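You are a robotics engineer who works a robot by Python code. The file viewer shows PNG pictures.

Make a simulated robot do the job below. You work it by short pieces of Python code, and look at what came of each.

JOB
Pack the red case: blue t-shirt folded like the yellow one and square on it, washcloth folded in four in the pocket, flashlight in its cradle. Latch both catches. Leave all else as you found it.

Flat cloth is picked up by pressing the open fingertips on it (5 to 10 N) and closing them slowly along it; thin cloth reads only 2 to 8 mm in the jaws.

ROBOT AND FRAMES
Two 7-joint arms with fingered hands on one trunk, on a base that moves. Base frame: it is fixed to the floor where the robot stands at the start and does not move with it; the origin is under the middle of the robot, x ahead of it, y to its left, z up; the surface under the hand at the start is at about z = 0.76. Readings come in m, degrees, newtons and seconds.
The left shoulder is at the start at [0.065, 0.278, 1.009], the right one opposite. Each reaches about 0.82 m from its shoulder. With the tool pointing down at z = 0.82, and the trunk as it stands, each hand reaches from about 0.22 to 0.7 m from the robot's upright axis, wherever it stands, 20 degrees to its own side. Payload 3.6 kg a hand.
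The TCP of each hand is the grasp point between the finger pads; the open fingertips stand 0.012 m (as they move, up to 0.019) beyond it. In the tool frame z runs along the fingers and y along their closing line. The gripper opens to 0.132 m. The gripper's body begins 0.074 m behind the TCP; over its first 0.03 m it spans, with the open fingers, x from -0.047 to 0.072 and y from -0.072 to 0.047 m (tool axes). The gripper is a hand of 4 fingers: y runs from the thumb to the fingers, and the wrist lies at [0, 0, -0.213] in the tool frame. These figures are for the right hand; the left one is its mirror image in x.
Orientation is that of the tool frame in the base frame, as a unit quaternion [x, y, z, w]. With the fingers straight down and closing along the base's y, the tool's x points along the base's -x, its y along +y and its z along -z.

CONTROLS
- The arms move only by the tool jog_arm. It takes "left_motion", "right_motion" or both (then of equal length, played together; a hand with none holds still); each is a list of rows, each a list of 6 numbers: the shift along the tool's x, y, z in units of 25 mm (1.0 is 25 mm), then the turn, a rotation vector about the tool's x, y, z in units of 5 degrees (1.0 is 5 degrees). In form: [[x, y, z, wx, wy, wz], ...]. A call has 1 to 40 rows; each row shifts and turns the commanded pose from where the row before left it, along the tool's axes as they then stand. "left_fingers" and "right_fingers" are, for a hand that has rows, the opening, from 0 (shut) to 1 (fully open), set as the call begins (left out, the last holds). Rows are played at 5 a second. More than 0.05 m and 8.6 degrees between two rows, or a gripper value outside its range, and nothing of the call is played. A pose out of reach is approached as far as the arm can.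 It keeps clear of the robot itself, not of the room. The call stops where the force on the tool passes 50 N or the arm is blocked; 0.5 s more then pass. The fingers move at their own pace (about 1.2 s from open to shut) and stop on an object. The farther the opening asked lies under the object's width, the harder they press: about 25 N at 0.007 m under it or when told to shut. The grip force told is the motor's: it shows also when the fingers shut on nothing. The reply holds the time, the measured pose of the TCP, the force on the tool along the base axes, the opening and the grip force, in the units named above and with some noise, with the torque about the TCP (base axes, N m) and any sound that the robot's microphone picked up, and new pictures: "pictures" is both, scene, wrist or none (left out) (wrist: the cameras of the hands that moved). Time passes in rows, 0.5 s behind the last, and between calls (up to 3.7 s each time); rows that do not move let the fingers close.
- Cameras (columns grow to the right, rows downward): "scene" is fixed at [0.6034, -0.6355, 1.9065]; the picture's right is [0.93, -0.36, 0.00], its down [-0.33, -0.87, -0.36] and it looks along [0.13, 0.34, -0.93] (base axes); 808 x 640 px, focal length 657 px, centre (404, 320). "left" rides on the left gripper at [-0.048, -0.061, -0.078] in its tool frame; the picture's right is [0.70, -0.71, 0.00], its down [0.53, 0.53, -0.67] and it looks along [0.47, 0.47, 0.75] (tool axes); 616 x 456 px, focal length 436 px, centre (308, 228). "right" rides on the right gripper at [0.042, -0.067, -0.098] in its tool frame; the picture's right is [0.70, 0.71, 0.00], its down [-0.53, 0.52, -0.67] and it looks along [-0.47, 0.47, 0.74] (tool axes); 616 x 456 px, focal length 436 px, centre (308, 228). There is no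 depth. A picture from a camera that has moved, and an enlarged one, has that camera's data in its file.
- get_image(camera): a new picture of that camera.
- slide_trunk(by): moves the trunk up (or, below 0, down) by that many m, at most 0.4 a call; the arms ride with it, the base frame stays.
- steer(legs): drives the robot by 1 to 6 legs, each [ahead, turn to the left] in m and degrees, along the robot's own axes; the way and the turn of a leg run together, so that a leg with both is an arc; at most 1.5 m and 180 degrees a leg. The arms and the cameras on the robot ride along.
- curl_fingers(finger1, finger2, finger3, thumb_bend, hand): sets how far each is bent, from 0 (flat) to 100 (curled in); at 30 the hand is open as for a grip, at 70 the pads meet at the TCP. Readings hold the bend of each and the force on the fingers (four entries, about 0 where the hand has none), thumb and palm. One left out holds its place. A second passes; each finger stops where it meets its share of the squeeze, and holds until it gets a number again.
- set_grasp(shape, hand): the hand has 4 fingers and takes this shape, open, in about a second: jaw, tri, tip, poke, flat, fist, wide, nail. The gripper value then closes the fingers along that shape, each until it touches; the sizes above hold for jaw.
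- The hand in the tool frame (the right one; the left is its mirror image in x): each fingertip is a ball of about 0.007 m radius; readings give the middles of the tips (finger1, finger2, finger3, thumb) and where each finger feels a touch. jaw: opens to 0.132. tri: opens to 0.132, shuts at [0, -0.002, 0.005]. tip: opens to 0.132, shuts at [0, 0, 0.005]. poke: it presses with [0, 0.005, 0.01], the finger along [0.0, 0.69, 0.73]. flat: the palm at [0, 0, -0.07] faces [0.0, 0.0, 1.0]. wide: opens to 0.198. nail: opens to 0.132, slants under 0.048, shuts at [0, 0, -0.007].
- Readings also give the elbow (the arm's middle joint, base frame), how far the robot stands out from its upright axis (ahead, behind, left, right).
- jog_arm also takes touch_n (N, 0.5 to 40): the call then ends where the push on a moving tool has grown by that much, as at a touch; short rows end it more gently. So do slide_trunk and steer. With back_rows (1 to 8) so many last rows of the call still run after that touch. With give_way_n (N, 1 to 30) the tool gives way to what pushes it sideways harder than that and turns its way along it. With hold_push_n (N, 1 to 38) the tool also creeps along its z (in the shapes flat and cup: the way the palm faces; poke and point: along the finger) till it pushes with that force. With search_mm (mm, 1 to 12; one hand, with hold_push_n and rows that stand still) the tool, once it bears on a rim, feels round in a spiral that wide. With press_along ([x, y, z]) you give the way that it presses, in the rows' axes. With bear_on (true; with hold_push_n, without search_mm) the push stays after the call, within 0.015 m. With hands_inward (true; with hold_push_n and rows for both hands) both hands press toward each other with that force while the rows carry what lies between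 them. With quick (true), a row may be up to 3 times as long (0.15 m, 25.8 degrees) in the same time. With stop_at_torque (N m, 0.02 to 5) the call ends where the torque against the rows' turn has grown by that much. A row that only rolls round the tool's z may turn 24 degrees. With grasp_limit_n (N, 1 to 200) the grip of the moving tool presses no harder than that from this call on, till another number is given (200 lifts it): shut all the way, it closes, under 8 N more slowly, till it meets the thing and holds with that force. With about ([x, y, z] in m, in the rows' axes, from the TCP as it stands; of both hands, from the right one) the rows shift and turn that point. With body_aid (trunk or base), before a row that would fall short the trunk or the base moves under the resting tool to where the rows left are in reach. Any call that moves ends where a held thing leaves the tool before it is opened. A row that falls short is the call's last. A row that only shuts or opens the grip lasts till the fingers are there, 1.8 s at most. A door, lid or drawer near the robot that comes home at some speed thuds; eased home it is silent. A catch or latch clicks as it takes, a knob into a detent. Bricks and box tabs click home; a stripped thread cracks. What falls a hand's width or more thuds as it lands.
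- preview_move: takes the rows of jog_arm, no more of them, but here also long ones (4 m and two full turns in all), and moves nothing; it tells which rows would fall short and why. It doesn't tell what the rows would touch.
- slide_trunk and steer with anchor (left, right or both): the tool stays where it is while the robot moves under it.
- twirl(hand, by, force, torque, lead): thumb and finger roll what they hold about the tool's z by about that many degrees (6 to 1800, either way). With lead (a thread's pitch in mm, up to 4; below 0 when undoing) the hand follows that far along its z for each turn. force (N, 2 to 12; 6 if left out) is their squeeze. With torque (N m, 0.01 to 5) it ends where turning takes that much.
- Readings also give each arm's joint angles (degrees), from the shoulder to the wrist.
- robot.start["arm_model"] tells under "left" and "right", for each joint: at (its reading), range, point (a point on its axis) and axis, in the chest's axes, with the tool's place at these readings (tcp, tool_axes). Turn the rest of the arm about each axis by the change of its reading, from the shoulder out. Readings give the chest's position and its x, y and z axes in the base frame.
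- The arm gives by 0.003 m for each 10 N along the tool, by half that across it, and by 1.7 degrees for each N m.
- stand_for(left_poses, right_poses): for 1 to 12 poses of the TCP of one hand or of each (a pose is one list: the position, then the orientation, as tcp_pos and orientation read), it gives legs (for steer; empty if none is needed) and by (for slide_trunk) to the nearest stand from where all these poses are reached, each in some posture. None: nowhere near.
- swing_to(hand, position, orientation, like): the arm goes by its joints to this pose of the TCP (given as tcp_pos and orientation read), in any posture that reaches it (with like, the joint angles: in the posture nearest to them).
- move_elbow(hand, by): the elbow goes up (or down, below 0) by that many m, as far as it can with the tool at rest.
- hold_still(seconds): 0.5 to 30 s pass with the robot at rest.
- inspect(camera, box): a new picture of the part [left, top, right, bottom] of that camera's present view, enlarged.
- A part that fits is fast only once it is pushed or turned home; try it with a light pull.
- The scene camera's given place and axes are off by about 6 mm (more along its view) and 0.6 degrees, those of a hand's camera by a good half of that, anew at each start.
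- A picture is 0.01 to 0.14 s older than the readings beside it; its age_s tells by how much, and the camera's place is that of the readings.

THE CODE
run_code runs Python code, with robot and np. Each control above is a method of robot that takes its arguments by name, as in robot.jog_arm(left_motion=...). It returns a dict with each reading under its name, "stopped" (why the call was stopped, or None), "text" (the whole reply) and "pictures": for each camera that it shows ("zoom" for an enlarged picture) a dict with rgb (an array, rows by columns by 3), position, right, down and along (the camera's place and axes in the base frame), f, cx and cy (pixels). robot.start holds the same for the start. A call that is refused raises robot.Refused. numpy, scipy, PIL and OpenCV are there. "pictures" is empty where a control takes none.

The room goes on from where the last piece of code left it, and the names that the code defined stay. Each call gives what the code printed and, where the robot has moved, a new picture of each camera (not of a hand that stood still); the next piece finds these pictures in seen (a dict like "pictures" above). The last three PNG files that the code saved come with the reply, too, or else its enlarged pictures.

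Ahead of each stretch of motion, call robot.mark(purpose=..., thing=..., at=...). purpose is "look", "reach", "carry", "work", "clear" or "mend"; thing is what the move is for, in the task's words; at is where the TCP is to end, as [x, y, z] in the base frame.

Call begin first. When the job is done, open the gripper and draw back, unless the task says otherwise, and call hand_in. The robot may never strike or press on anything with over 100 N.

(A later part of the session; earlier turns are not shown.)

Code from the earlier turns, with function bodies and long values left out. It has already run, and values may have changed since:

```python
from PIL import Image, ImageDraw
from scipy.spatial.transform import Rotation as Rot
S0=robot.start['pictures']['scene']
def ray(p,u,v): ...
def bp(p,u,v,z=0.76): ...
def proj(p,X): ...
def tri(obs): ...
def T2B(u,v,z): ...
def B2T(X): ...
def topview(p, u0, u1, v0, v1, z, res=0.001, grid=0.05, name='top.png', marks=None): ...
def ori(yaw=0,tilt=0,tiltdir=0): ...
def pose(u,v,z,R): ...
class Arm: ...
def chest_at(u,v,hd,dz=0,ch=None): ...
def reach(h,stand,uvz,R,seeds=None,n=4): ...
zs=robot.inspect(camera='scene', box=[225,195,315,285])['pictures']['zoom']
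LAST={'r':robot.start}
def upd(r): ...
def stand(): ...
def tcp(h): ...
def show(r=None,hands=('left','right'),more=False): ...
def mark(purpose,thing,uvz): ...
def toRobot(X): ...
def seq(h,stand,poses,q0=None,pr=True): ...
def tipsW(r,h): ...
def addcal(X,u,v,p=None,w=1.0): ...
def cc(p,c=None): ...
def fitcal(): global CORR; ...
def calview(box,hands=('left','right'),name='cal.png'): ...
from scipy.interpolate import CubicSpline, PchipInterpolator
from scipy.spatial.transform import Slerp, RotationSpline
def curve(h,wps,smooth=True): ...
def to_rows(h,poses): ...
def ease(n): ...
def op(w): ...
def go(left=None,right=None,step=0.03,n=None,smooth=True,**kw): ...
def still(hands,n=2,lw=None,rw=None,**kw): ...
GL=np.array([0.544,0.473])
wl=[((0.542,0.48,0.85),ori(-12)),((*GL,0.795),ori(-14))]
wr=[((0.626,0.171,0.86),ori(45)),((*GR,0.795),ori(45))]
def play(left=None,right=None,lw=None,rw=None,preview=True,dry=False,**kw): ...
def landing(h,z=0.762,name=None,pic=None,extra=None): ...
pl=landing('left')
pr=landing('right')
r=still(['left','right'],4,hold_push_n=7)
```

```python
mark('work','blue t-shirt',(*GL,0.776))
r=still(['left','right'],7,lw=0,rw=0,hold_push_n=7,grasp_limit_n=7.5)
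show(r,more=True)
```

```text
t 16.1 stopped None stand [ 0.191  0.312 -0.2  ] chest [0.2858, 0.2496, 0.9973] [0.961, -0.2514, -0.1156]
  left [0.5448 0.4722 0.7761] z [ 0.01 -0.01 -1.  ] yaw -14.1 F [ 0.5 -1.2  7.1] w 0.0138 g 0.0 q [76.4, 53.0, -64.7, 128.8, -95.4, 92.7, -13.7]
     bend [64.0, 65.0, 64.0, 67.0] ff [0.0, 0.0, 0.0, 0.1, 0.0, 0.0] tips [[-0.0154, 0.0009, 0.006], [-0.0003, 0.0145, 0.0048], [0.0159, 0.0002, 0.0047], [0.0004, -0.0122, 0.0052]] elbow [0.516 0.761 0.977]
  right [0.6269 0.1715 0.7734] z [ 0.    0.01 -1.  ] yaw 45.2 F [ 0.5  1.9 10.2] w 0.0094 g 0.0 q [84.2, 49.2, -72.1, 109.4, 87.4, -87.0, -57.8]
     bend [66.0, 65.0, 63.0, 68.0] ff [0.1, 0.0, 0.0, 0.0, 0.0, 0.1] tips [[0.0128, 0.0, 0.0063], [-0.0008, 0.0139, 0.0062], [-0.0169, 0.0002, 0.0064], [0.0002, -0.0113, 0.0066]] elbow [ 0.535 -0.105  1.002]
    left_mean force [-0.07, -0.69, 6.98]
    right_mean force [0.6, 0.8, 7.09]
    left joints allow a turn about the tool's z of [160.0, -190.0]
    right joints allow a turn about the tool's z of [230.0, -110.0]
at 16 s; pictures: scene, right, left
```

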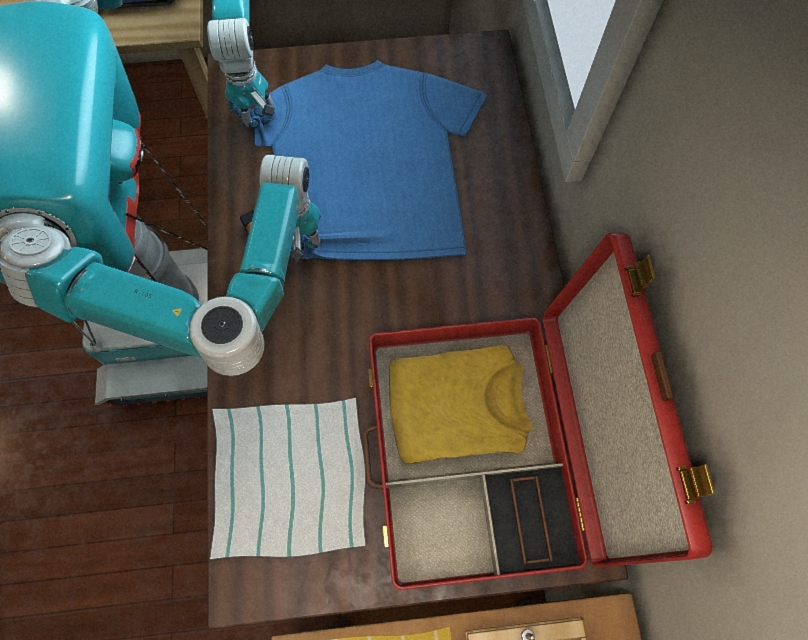

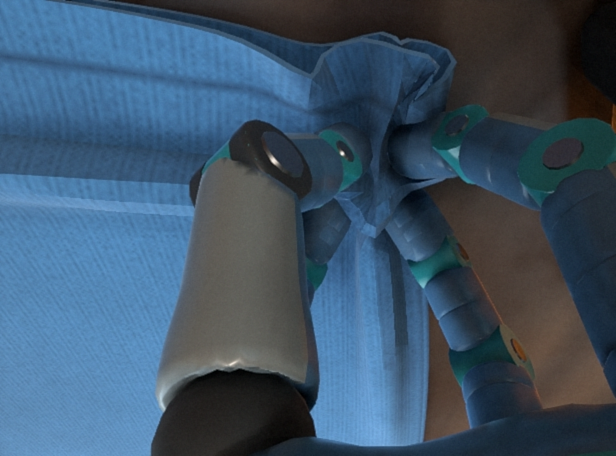

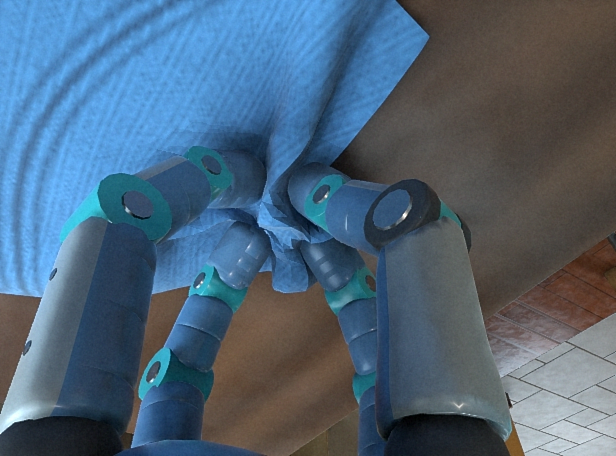

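```python
r=still(['left','right'],2,lw=0,rw=0,grasp_limit_n=15)
show(r,more=True)
mark('work','blue t-shirt',(0.49,0.47,0.81))
r=go([((0.535,0.472,0.795),ori(-14,3,180)),((0.51,0.470,0.805),ori(-14,8,180))],
     [((0.622,0.171,0.80),ori(45,3,180)),((0.605,0.172,0.815),ori(45,5,180))],step=0.015)
show(r,more=True)
```

```text
t 17.8 stopped None stand [ 0.191  0.312 -0.2  ] chest [0.2858, 0.2495, 0.9972] [0.961, -0.2513, -0.1157]
  left [0.545  0.4719 0.7763] z [ 0.01 -0.01 -1.  ] yaw -14.1 F [ 0.7 -1.8  6.6] w 0.0052 g 14.8 q [76.5, 53.0, -64.7, 128.8, -95.4, 92.8, -13.7]
     bend [68.0, 69.0, 68.0, 68.0] ff [0.1, 0.0, 0.0, 0.1, 0.0, 0.0] tips [[-0.0102, -0.0001, 0.0056], [-0.0003, 0.0086, 0.0062], [0.0101, -0.0001, 0.0048], [0.0, -0.0097, 0.0054]] elbow [0.516 0.761 0.978]
  right [0.6267 0.171  0.7729] z [ 0.  0. -1.] yaw 45.2 F [-0.3  1.5  8.3] w 0.0048 g 15.0 q [84.2, 49.1, -72.2, 109.4, 87.4, -87.1, -57.7]
     bend [68.0, 68.0, 67.0, 69.0] ff [0.1, 0.0, 0.0, 0.0, 0.0, 0.0] tips [[0.0113, -0.0001, 0.0045], [-0.0003, 0.009, 0.0049], [-0.0118, -0.0001, 0.0052], [0.0, -0.0081, 0.0056]] elbow [ 0.535 -0.104  1.002]
    left_mean force [0.27, -1.73, 6.68]
    right_mean force [0.18, 1.53, 8.27]
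    left joints allow a turn about the tool's z of [160.0, -190.0]
    right joints allow a turn about the tool's z of [230.0, -110.0]
t 19.3 stopped None stand [ 0.191  0.312 -0.2  ] chest [0.2867, 0.2495, 0.9971] [0.9608, -0.2513, -0.1166]
  left [0.5103 0.4703 0.8031] z [-0.15 -0.   -0.99] yaw -13.8 F [ 0.6 -1.5 -0.2] w 0.0052 g 14.9 q [78.2, 52.9, -61.4, 129.3, -82.7, 95.3, -11.7]
     bend [68.0, 69.0, 68.0, 68.0] ff [0.1, 0.0, 0.1, 0.1, 0.0, 0.0] tips [[-0.0102, -0.0001, 0.0056], [0.0, 0.0086, 0.0054], [0.0101, -0.0001, 0.0048], [0.0, -0.0097, 0.0054]] elbow [0.518 0.758 0.987]
  right [0.6057 0.1716 0.812 ] z [-0.09 -0.   -1.  ] yaw 44.6 F [ 0.1  1.1 -0.5] w 0.0046 g 14.8 q [87.0, 50.1, -68.8, 110.2, 96.5, -92.0, -56.6]
     bend [68.0, 68.0, 67.0, 69.0] ff [0.1, 0.0, 0.1, 0.0, 0.0, 0.1] tips [[0.0113, -0.0001, 0.0045], [-0.0003, 0.009, 0.0049], [-0.0118, -0.0001, 0.0052], [0.0, -0.0081, 0.0056]] elbow [ 0.535 -0.105  1.02 ]
    left joints allow a turn about the tool's z of [160.0, -180.0]
    right joints allow a turn about the tool's z of [230.0, -110.0]
at 19 s; pictures: scene, right, left
```

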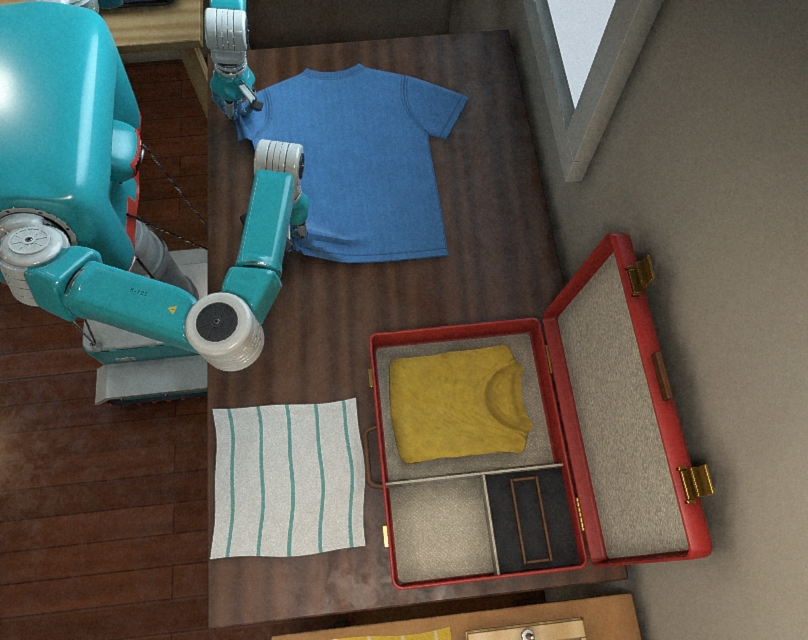

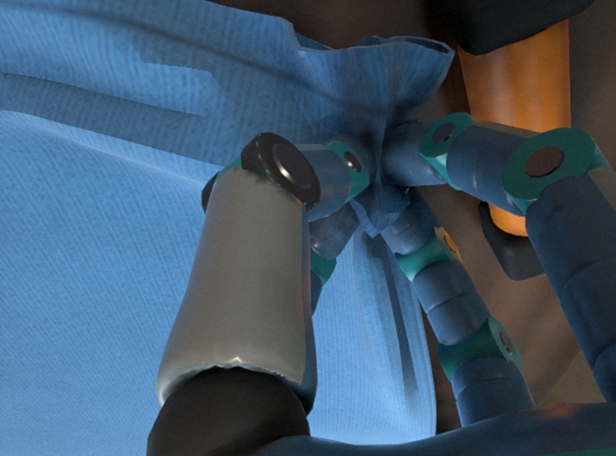

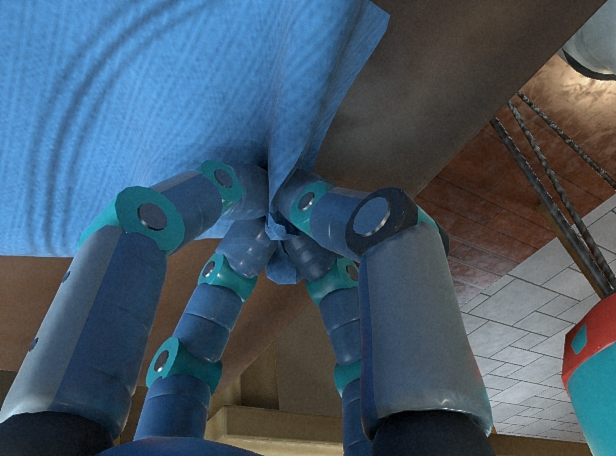

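```python
def scene_zoom_for(u0,u1,v0,v1,z):
    c=np.array([T2B(u,v,z) for u in (u0,u1) for v in (v0,v1)]); a=proj(cc(S0),c)
    box=[int(max(0,a[:,0].min()-2)),int(max(0,a[:,1].min()-2)),int(min(808,a[:,0].max()+2)),int(min(640,a[:,1].max()+2))]
    return cc(robot.inspect(camera='scene',box=box)['pictures']['zoom'])
def tv(u0,u1,v0,v1,z=0.763,res=None,name='top.png',marks=None,grid=0.05):
    res=res or max((u1-u0),(v1-v0))/900
    p=scene_zoom_for(u0,u1,v0,v1,z); return topview(p,u0,u1,v0,v1,z,res=res,name=name,marks=marks,grid=grid)
tv(0.42,1.08,0.05,0.68);
```

```text
at 19 s; pictures: top.png
```

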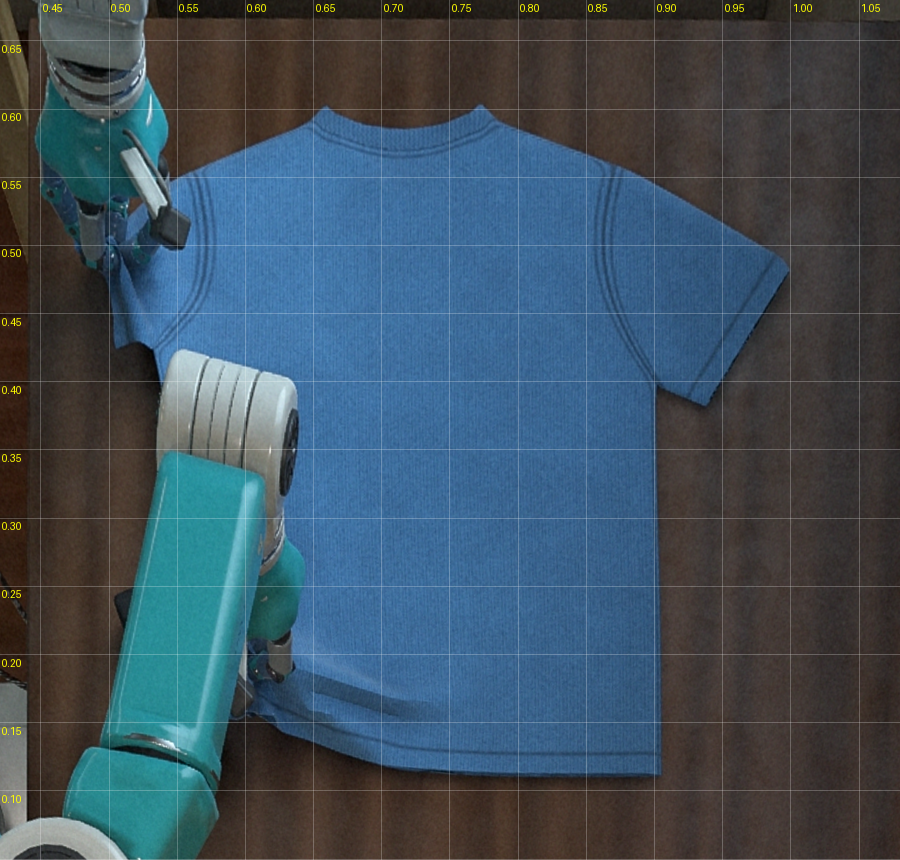

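```python
mark('work','blue t-shirt',(0.467,0.466,0.805))
r=go([((0.467,0.466,0.805),ori(-10,14,180))],[((0.585,0.169,0.815),ori(49,8,180))],step=0.015)
show(r)
tv(0.42,1.08,0.05,0.68);
```

```text
t 20.6 stopped None stand [ 0.191  0.312 -0.2  ] chest [0.2867, 0.2495, 0.9972] [0.9608, -0.2514, -0.1167]
  left [0.4667 0.4658 0.805 ] z [-0.25  0.01 -0.97] yaw -9.5 F [ 0.8 -2.4 -0.4] w 0.0052 g 14.7 q [77.9, 51.4, -61.4, 133.1, -77.2, 94.9, -1.8]
  right [0.5849 0.1688 0.8147] z [-0.14  0.   -0.99] yaw 48.7 F [-0.6  2.2 -0.1] w 0.0046 g 15.1 q [86.3, 51.0, -67.8, 112.7, 99.4, -93.0, -59.1]
    left joints allow a turn about the tool's z of [170.0, -180.0]
    right joints allow a turn about the tool's z of [230.0, -110.0]
at 21 s; pictures: scene, right, left, top.png
```

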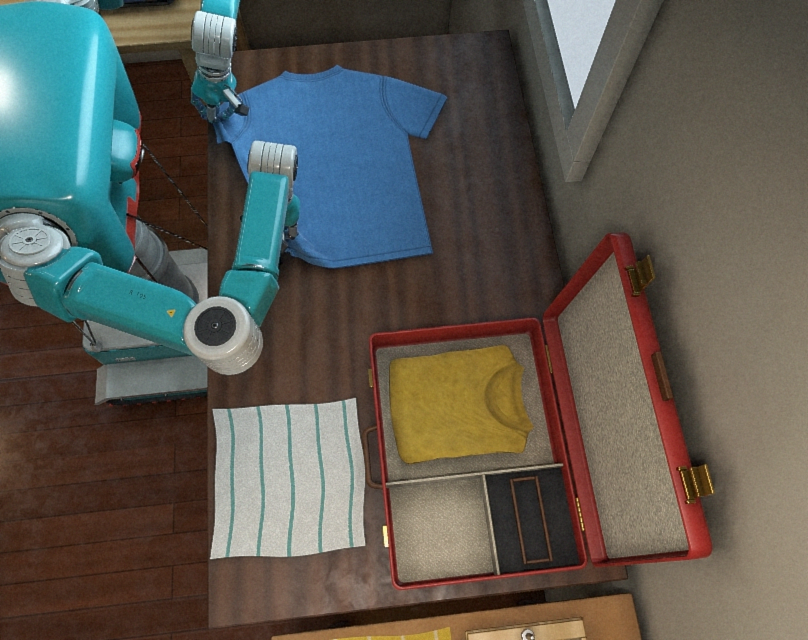

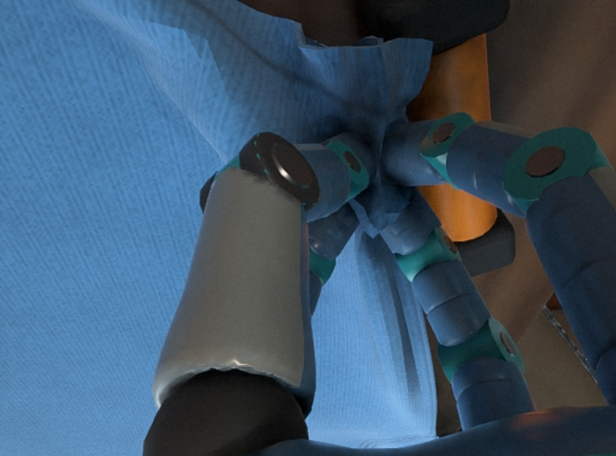

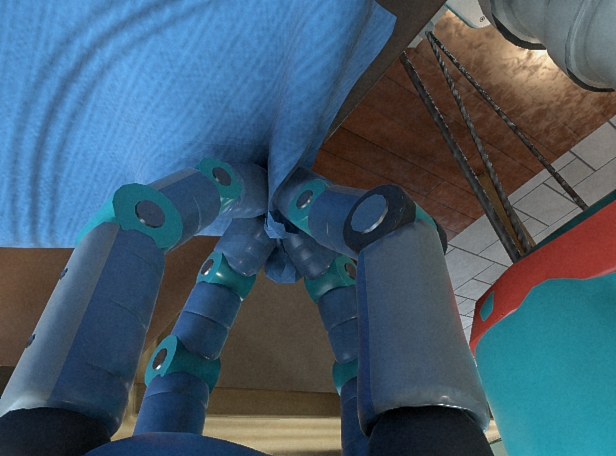

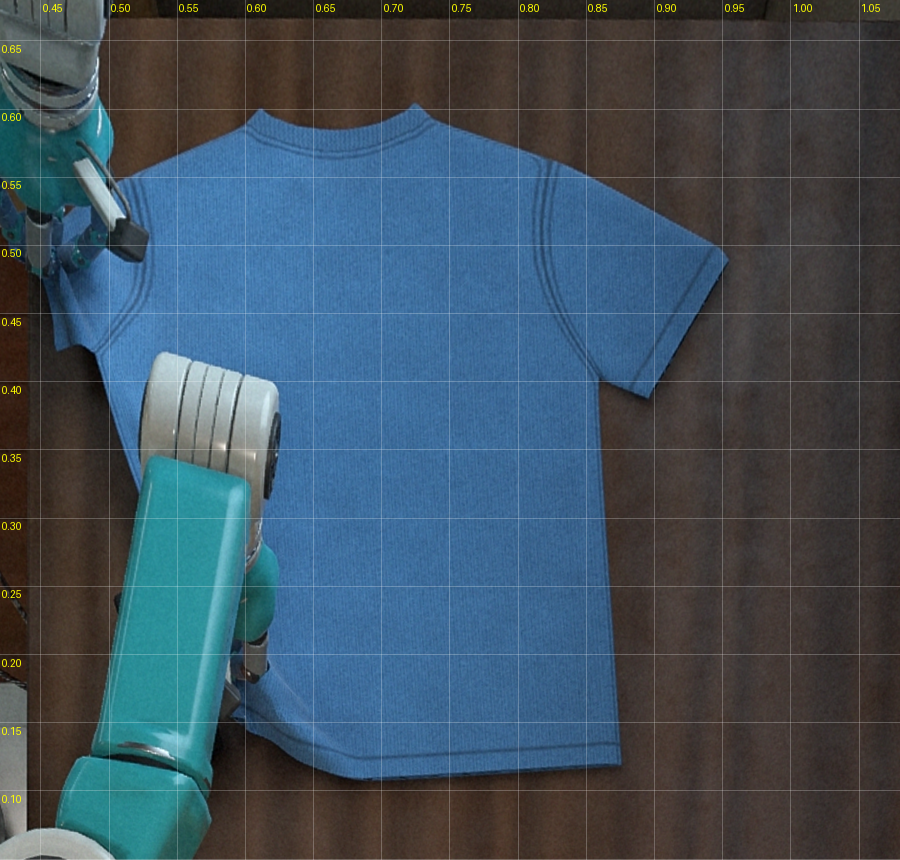

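```python
def timed(h,keys,n):
    """keys: list of (s,uvz,R); starts from the present pose at s=0"""
    p0,R0_=tcp(h); s=[0]+[k[0] for k in keys]; P=[p0]+[np.array(k[1],float) for k in keys]; Rs=[R0_]+[k[2] for k in keys]
    fp=PchipInterpolator(s,np.array(P)); fr=Slerp(s,Rot.concatenate(Rs))
    return [(fp(x),fr(min(x,1))) for x in ease(n)]
n=16
pl_=timed('left',[(0.25,(0.52,0.466,0.848),ori(-10,14,180)),(0.5,(0.583,0.466,0.872),ori(-10,18,180)),(0.75,(0.642,0.468,0.843),ori(-10,25,180)),(1,(0.692,0.470,0.788),ori(-10,32,180))],n)
pr_=timed('right',[(0.25,(0.59,0.171,0.815),ori(48,12,180)),(0.5,(0.601,0.173,0.813),ori(48,18,180)),(0.75,(0.619,0.173,0.802),ori(48,27,180)),(1,(0.636,0.173,0.786),ori(48,35,180))],n)
mark('work','blue t-shirt',(0.692,0.47,0.788))
r=play(pl_,pr_)
show(r)
tv(0.42,1.08,0.05,0.68);
```

```text
t 24.3 stopped None stand [ 0.191  0.312 -0.2  ] chest [0.2866, 0.2492, 0.9981] [0.9609, -0.2515, -0.1159]
  left [0.6924 0.4697 0.7883] z [-0.53 -0.   -0.85] yaw -8.6 F [-0.9 -1.2  0.2] w 0.0052 g 15.0 q [91.3, 31.0, -79.9, 53.0, -65.5, 107.3, -58.1]
  right [0.6358 0.1727 0.7862] z [-0.57 -0.   -0.82] yaw 42.1 F [0.2 0.9 0.8] w 0.0046 g 15.4 q [87.1, 36.1, -75.6, 71.1, 116.5, -105.4, -83.0]
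    left joints allow a turn about the tool's z of [110.0, -240.0]
    right joints allow a turn about the tool's z of [280.0, -90.0]
at 24 s; pictures: scene, right, left, top.png
```

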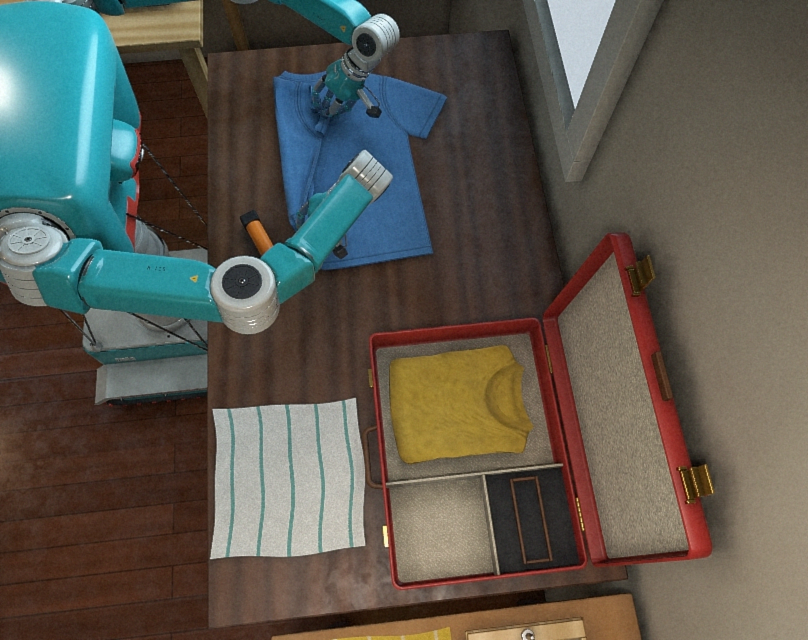

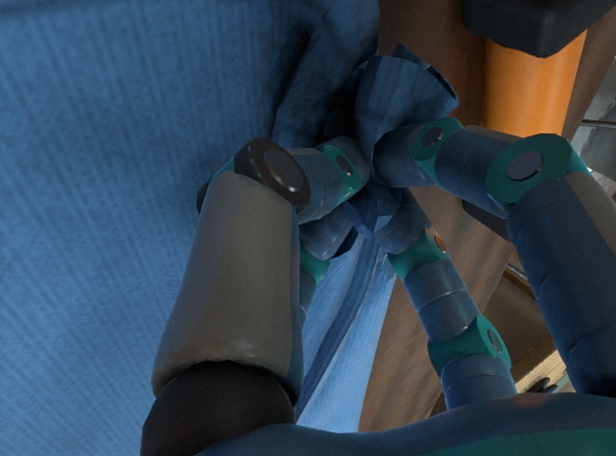

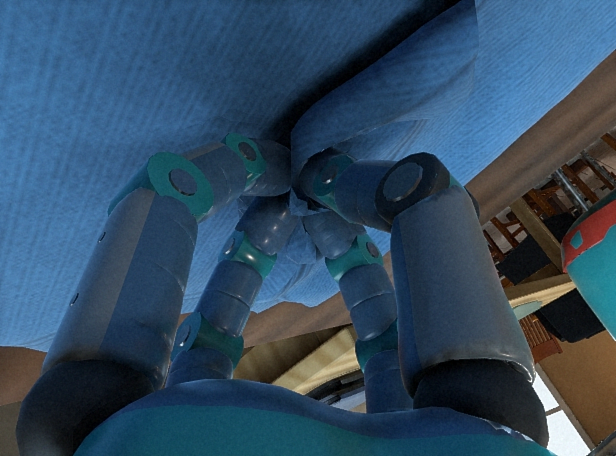

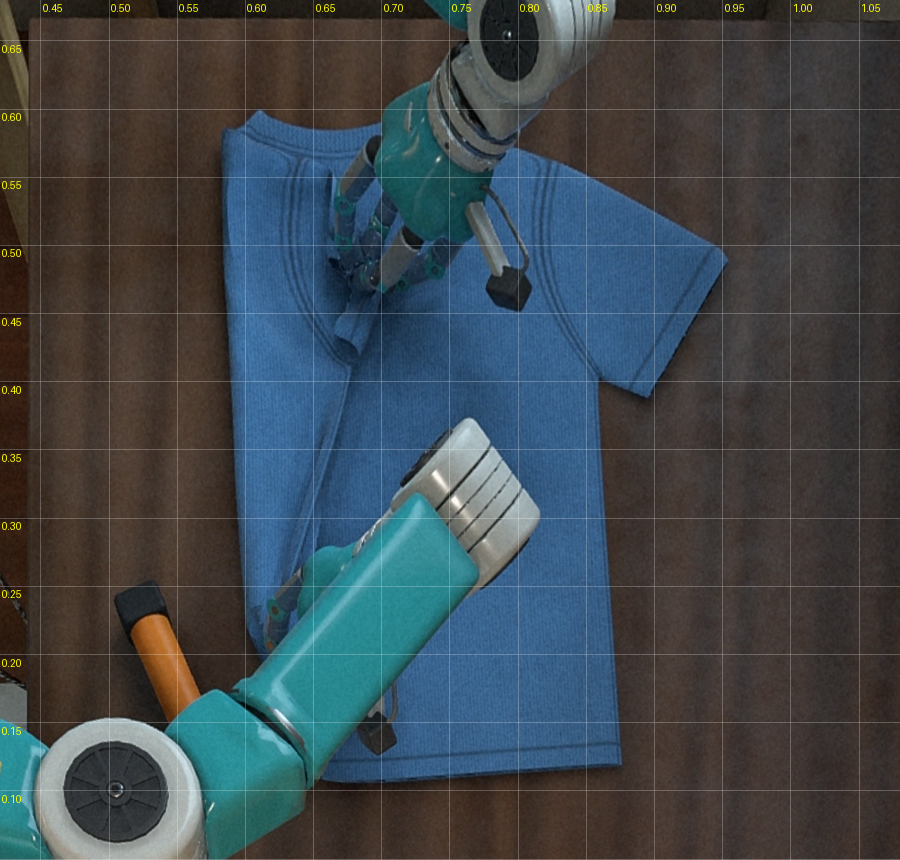

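```python
mark('work','blue t-shirt',(0.68,0.47,0.786))
r=go([((0.680,0.471,0.786),ori(-10,32,180))],[((0.624,0.170,0.784),ori(48,35,180))],n=2)
mark('clear','blue t-shirt',(0.74,0.48,0.88))
n=9
pl_=timed('left',[(0.12,(0.683,0.472,0.791),ori(-10,32,180)),(0.4,(0.712,0.476,0.802),ori(-10,24,180)),(1,(0.75,0.48,0.88),ori(-10,0,180))],n)
pr_=timed('right',[(0.12,(0.627,0.168,0.790),ori(48,35,180)),(0.4,(0.655,0.16,0.80),ori(48,26,180)),(1,(0.70,0.10,0.88),ori(45,0,180))],n)
r=play(pl_,pr_,lw=0.035,rw=0.035)
show(r)
tv(0.42,1.08,0.05,0.68);
```

```text
t 27.4 stopped None stand [ 0.191  0.312 -0.2  ] chest [0.2868, 0.2493, 0.9977] [0.9608, -0.2515, -0.1164]
  left [0.7501 0.4807 0.8801] z [-0.  0. -1.] yaw -9.8 F [-0.3 -0.1 -0.3] w 0.0334 g 0.1 q [100.9, 44.9, -77.1, 74.7, -79.0, 92.6, -48.6]
  right [0.7005 0.1003 0.8797] z [-0.01 -0.   -1.  ] yaw 45.3 F [0.1 0.  0.3] w 0.0358 g 0.0 q [95.1, 57.0, -70.9, 92.7, 99.9, -94.3, -78.7]
    left joints allow a turn about the tool's z of [120.0, -220.0]
    right joints allow a turn about the tool's z of [250.0, -90.0]
at 27 s; pictures: scene, right, left, top.png
```

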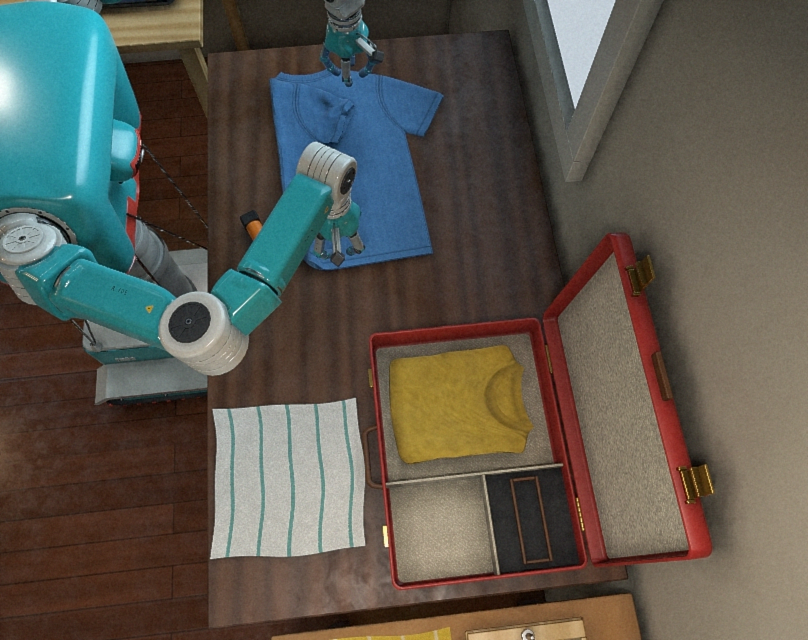

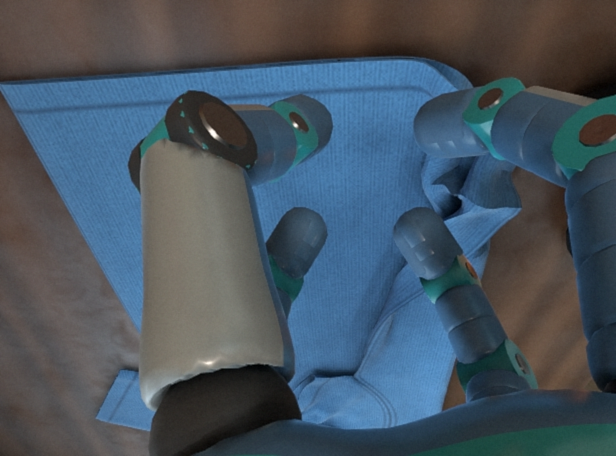

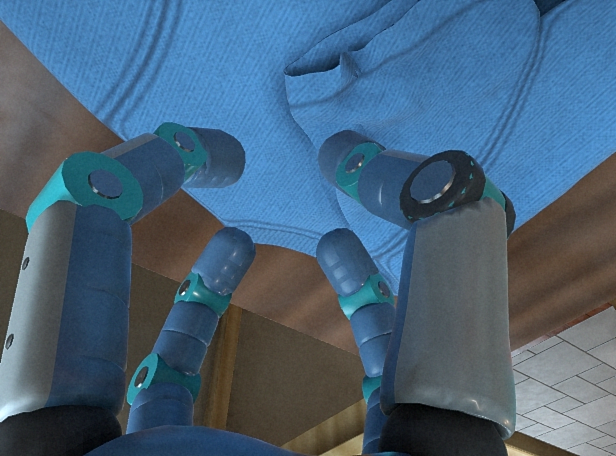

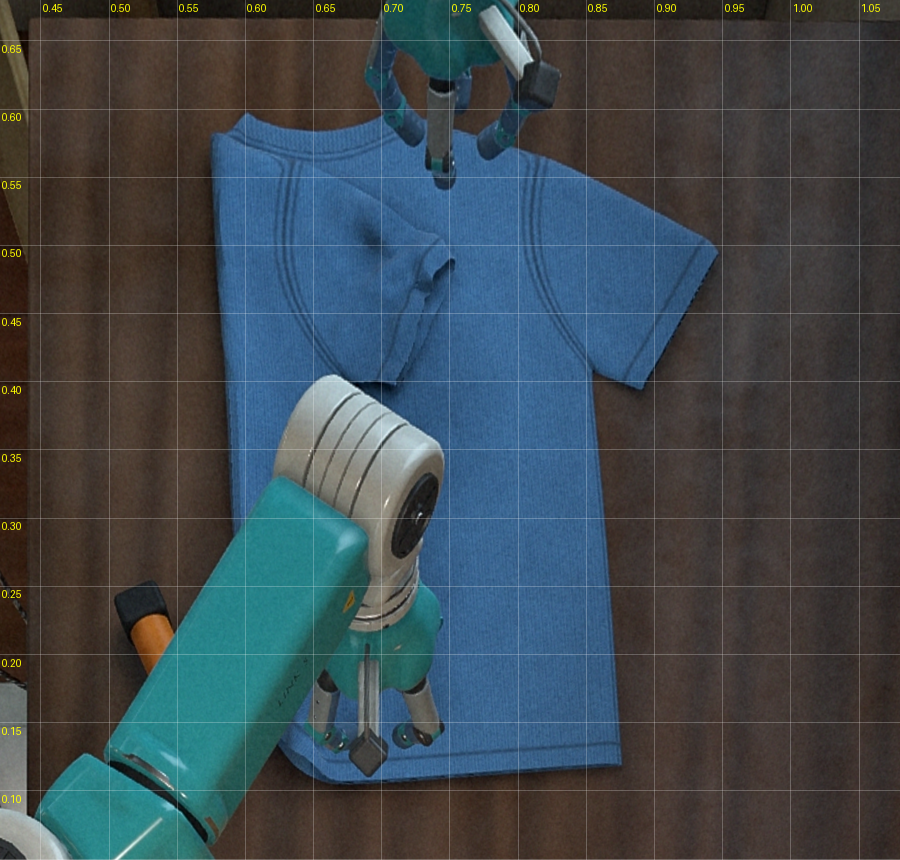

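```python
pr=robot.get_image(camera='right')['pictures']['right']
topview(pr,0.53,0.80,0.07,0.42,0.765,res=0.0004,name='topR.png',grid=0.02)
zz=robot.inspect(camera='right',box=[370,30,616,290])['pictures']['zoom']
Image.fromarray(zz['rgb']).save('zr.png')
```

```text
at 27 s; pictures: topR.png, zr.png
```

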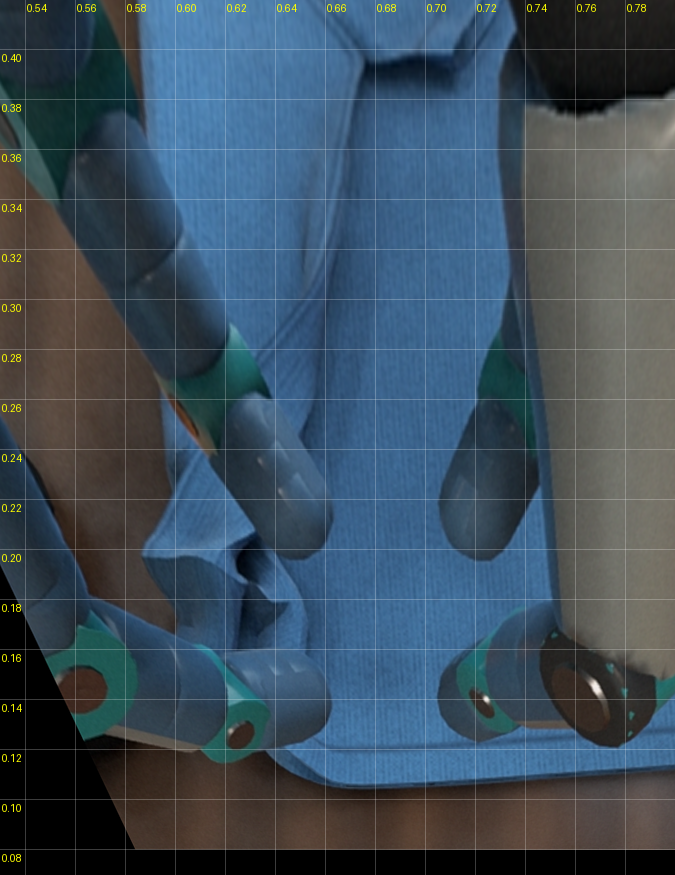

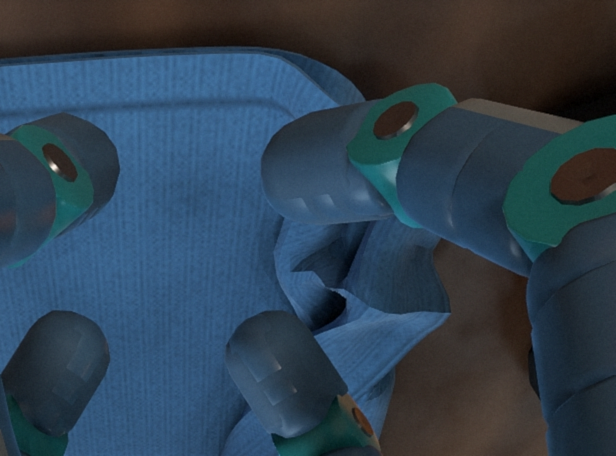

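```python
zrA=zz; prA=pr
mark('mend','blue t-shirt',(0.605,0.185,0.785))
r=go(right=[((0.64,0.15,0.86),ori(45)),((0.612,0.178,0.825),ori(45))])
show(r,('right',))
prB=robot.get_image(camera='right')['pictures']['right']
zrB=robot.inspect(camera='right',box=[240,20,520,260])['pictures']['zoom']
```

```text
t 29.1 stopped None stand [ 0.191  0.312 -0.2  ] chest [0.2863, 0.2494, 1.0014] [0.9612, -0.2516, -0.1135]
  right [0.6125 0.1776 0.8242] z [ 0. -0. -1.] yaw 44.8 F [ 0.2 -0.1  0. ] w 0.0358 g 0.0 q [92.2, 51.0, -73.7, 112.1, 95.0, -87.6, -54.4]
    right joints allow a turn about the tool's z of [230.0, -110.0]
at 29 s; pictures: scene, right, 092_zoom.png
```

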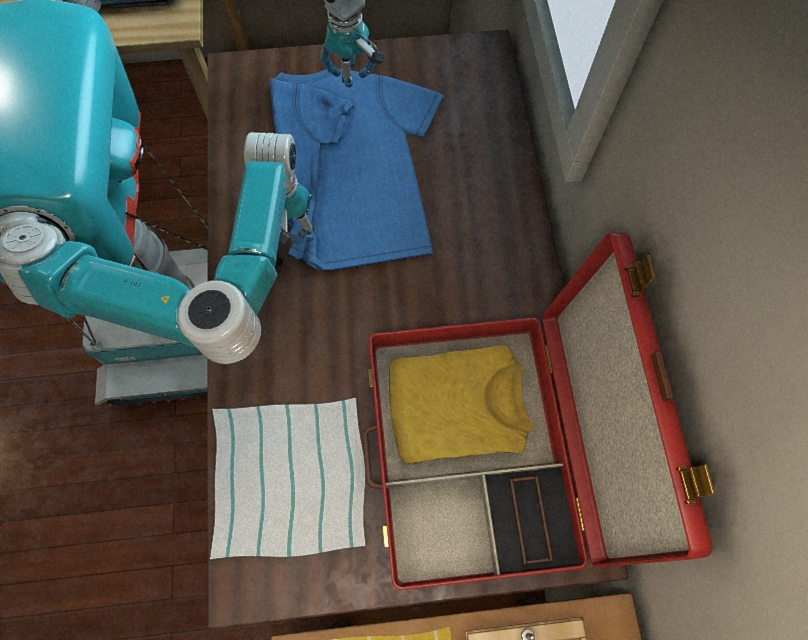

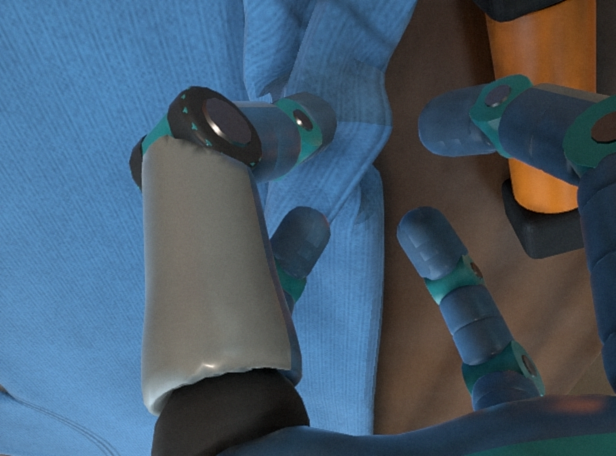

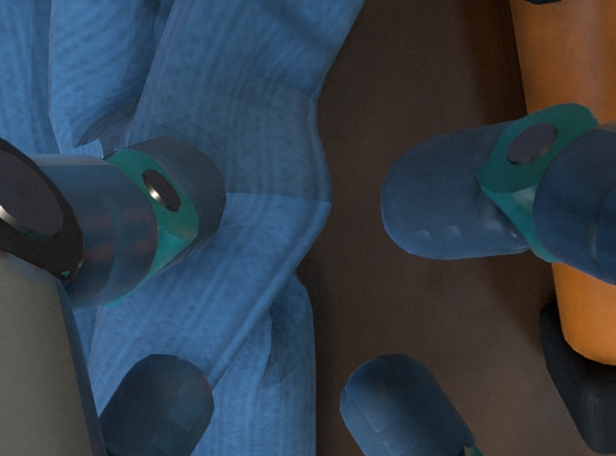

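```python
zS=cc(robot.inspect(camera='scene',box=[270,205,350,280])['pictures']['zoom'])
def enh(p,name,g=0.8):
    im=p['rgb'].astype(float); lo,hi=np.percentile(im,1),np.percentile(im,99.7)
    Image.fromarray((np.clip((im-lo)/(hi-lo),0,1)**g*255).astype(np.uint8)).save(name)
enh(zS,'a.png')
X,e=tri([(zrA,448,315),(zrB,331,204)]); print('kink',B2T(X),e,proj(zS,X))
X,e=tri([(zrA,292,272),(zrB,100,140)]); print('c?',B2T(X),e,proj(zS,X))
zrB2=robot.inspect(camera='right',box=[200,0,440,180])['pictures']['zoom']; enh(zrB2,'b.png')
im=Image.fromarray(zrA['rgb']).crop((240,170,500,420)).resize((936,900),Image.BICUBIC); enh({'rgb':np.array(im)},'c.png')
```

```text
kink [0.6059 0.1735 0.7946] [np.float64(0.0004900822016757371), np.float64(0.000490082201675807)] [238.6242 250.8316]
c? [0.6459 0.1759 0.7675] [np.float64(0.0017217994684959365), np.float64(0.0017217994684960642)] [431.0345 282.622 ]
at 29 s; pictures: a.png, b.png, c.png
```

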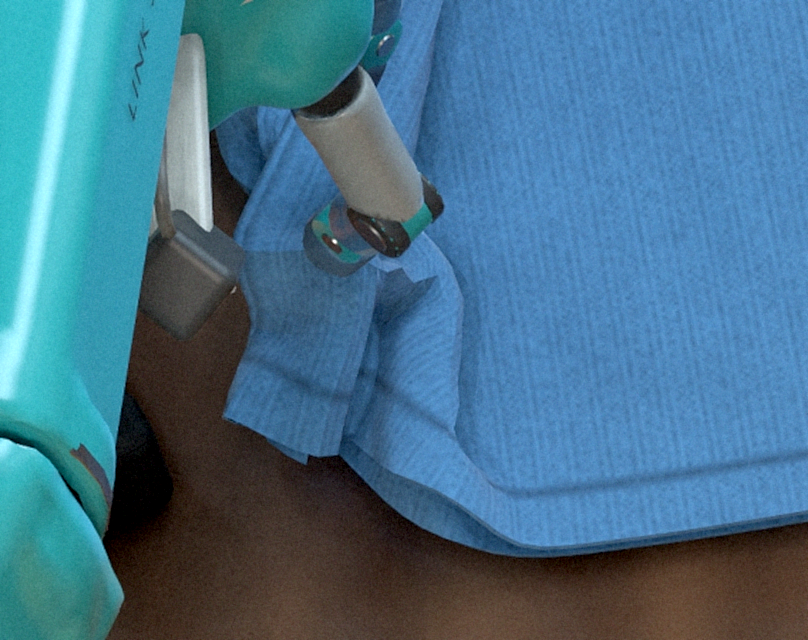

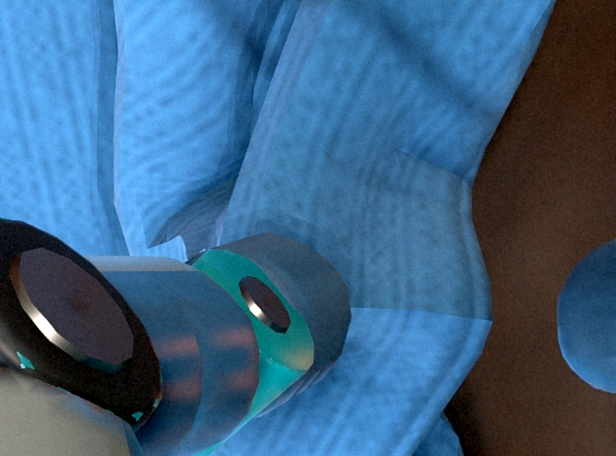

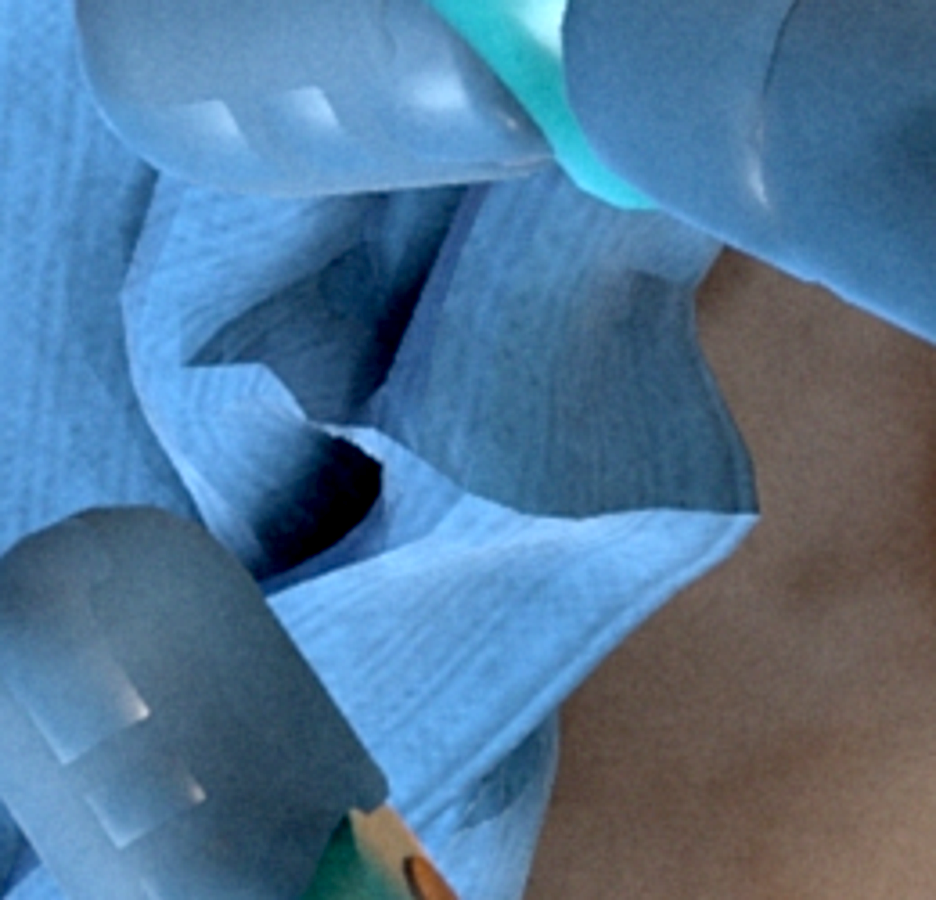

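```python
X,e=tri([(zS,241,364),(zrB2,503,118)]); print('stitch/seam',B2T(X),e)
X,e=tri([(zS,352,400),(zrB2,385,0)]); print('stitch other',B2T(X),e)
for z_ in (0.765,0.775,0.785,0.795): print(z_,'corner',B2T(bp(zS,225,417,z_)),'pleat',B2T(bp(zS,338,455,z_)),'crease',B2T(bp(zS,420,520,z_)))
q=cc(zs)
for n_,(a,b) in dict(a=(352,447),b=(455,396),c=(484,440),d=(378,490),e=(190,155),f=(292,107),g=(330,170),h=(222,222)).items(): print(n_,B2T(bp(q,a,b,0.790)))
print('cap low',B2T(bp(q,495,480,0.762)),B2T(bp(q,392,533,0.762)))
```

```text
stitch/seam [0.6028 0.1562 0.7736] [np.float64(0.00042185263090198605), np.float64(0.0004218526309019605)]
stitch other [0.6234 0.141  0.7799] [np.float64(0.0041101234505702), np.float64(0.004110123450570132)]
0.765 corner [0.597  0.1479 0.765 ] pleat [0.622  0.1354 0.765 ] crease [0.6395 0.117  0.765 ]
0.775 corner [0.5983 0.1426 0.775 ] pleat [0.6231 0.1302 0.775 ] crease [0.6405 0.1119 0.775 ]
0.785 corner [0.5996 0.1372 0.785 ] pleat [0.6242 0.125  0.785 ] crease [0.6414 0.1069 0.785 ]
0.795 corner [0.601  0.1319 0.795 ] pleat [0.6253 0.1197 0.795 ] crease [0.6424 0.1018 0.795 ]
a [0.5504 0.1315 0.79  ]
b [0.5782 0.1438 0.79  ]
c [0.5854 0.1298 0.79  ]
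d [0.5568 0.118  0.79  ]
e [0.5093 0.2257 0.79  ]
f [0.5374 0.2378 0.79  ]
g [0.5472 0.2168 0.79  ]
h [0.5175 0.2038 0.79  ]
cap low [0.5837 0.1321 0.762 ] [0.5553 0.1191 0.762 ]
at 29 s; pictures: none, as the robot has not moved
```

```python
mark('mend','blue t-shirt',(0.608,0.154,0.776))
r=go(right=[((0.609,0.158,0.808),ori(10)),((0.608,0.154,0.782),ori(5))],rw=0.021,step=0.02)
show(r,('right',))
r=still(['right'],3,hold_push_n=5)
show(r,('right',),more=True)
```

```text
t 31.5 stopped None stand [ 0.191  0.312 -0.2  ] chest [0.286, 0.2495, 1.0014] [0.9612, -0.2516, -0.1131]
  right [0.6081 0.1548 0.7824] z [-0.    0.01 -1.  ] yaw 4.9 F [-0.1  0.2  1.3] w 0.0216 g 0.1 q [86.7, 54.2, -75.8, 115.0, 90.1, -83.4, -16.0]
    right joints allow a turn about the tool's z of [180.0, -150.0]
t 32.4 stopped None stand [ 0.191  0.312 -0.2  ] chest [0.286, 0.2496, 1.0014] [0.9612, -0.2516, -0.1132]
  right [0.6077 0.155  0.7802] z [ 0.    0.01 -1.  ] yaw 4.9 F [-0.1 -0.   1.7] w 0.0214 g 0.0 q [86.4, 54.1, -75.9, 115.1, 89.8, -83.3, -16.0]
     bend [64.0, 64.0, 64.0, 63.0] ff [0.0, 0.1, 0.1, 0.0, 0.0, 0.1] tips [[0.0172, -0.0001, 0.0045], [-0.0001, 0.0173, 0.0044], [-0.0165, 0.0008, 0.0048], [-0.0001, -0.0167, 0.0047]] elbow [ 0.523 -0.123  1.026]
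    left_mean force [0.03, -0.11, -0.23]
    right_mean force [-0.09, -0.11, 1.32]
    right joints allow a turn about the tool's z of [180.0, -150.0]
at 32 s; pictures: scene, right
```

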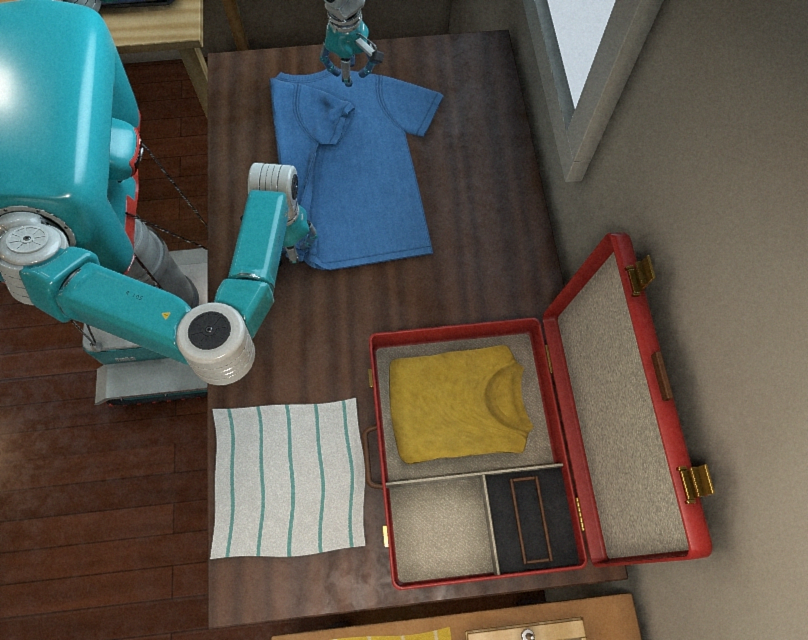

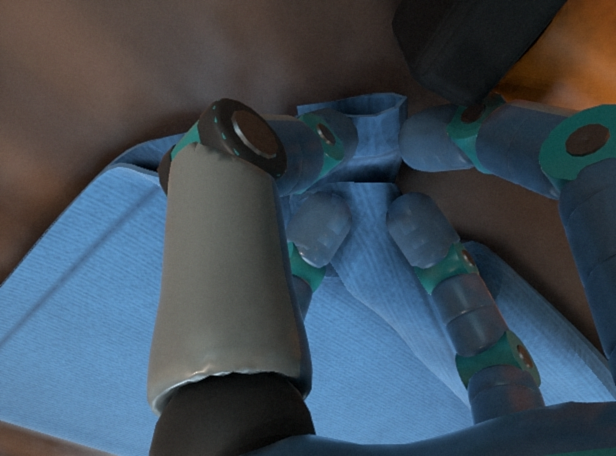

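```python
r=still(['right'],5,rw=0,hold_push_n=4,grasp_limit_n=12)
show(r,('right',),more=True)
mark('mend','blue t-shirt',(0.63,0.135,0.815))
r=go(right=[((0.613,0.149,0.80),ori(5,5,180)),((0.632,0.137,0.815),ori(5,14,180))],step=0.015)
show(r,('right',))
zS=cc(robot.inspect(camera='scene',box=[260,180,380,290])['pictures']['zoom'])
```

```text
t 34.9 stopped None stand [ 0.191  0.312 -0.2  ] chest [0.2858, 0.2497, 1.0015] [0.9612, -0.2516, -0.1129]
  right [0.6073 0.1547 0.7785] z [-0.    0.01 -1.  ] yaw 4.9 F [0.1 0.3 5.1] w 0.0 g 12.3 q [86.2, 54.1, -76.0, 115.1, 89.5, -83.1, -16.1]
     bend [66.0, 66.0, 67.0, 70.0] ff [0.1, 0.1, 0.0, 0.1, 0.0, 0.0] tips [[0.0039, 0.0001, 0.0088], [0.0001, 0.0064, 0.0107], [-0.0043, -0.0003, 0.0092], [0.0, -0.0062, 0.0082]] elbow [ 0.523 -0.123  1.025]
    left_mean force [-0.06, -0.21, -0.25]
    right_mean force [-0.79, -0.2, 3.85]
    right joints allow a turn about the tool's z of [180.0, -150.0]
t 36.4 stopped None stand [ 0.191  0.312 -0.2  ] chest [0.2861, 0.2495, 1.0014] [0.9612, -0.2516, -0.1133]
  right [0.6321 0.1372 0.8144] z [-0.24 -0.   -0.97] yaw 5.0 F [-0.1 -0.1 -0.1] w 0.0 g 12.3 q [88.6, 51.8, -73.3, 97.7, 105.3, -93.7, -30.6]
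    right joints allow a turn about the tool's z of [210.0, -140.0]
at 36 s; pictures: scene, right, 103_zoom.png
```

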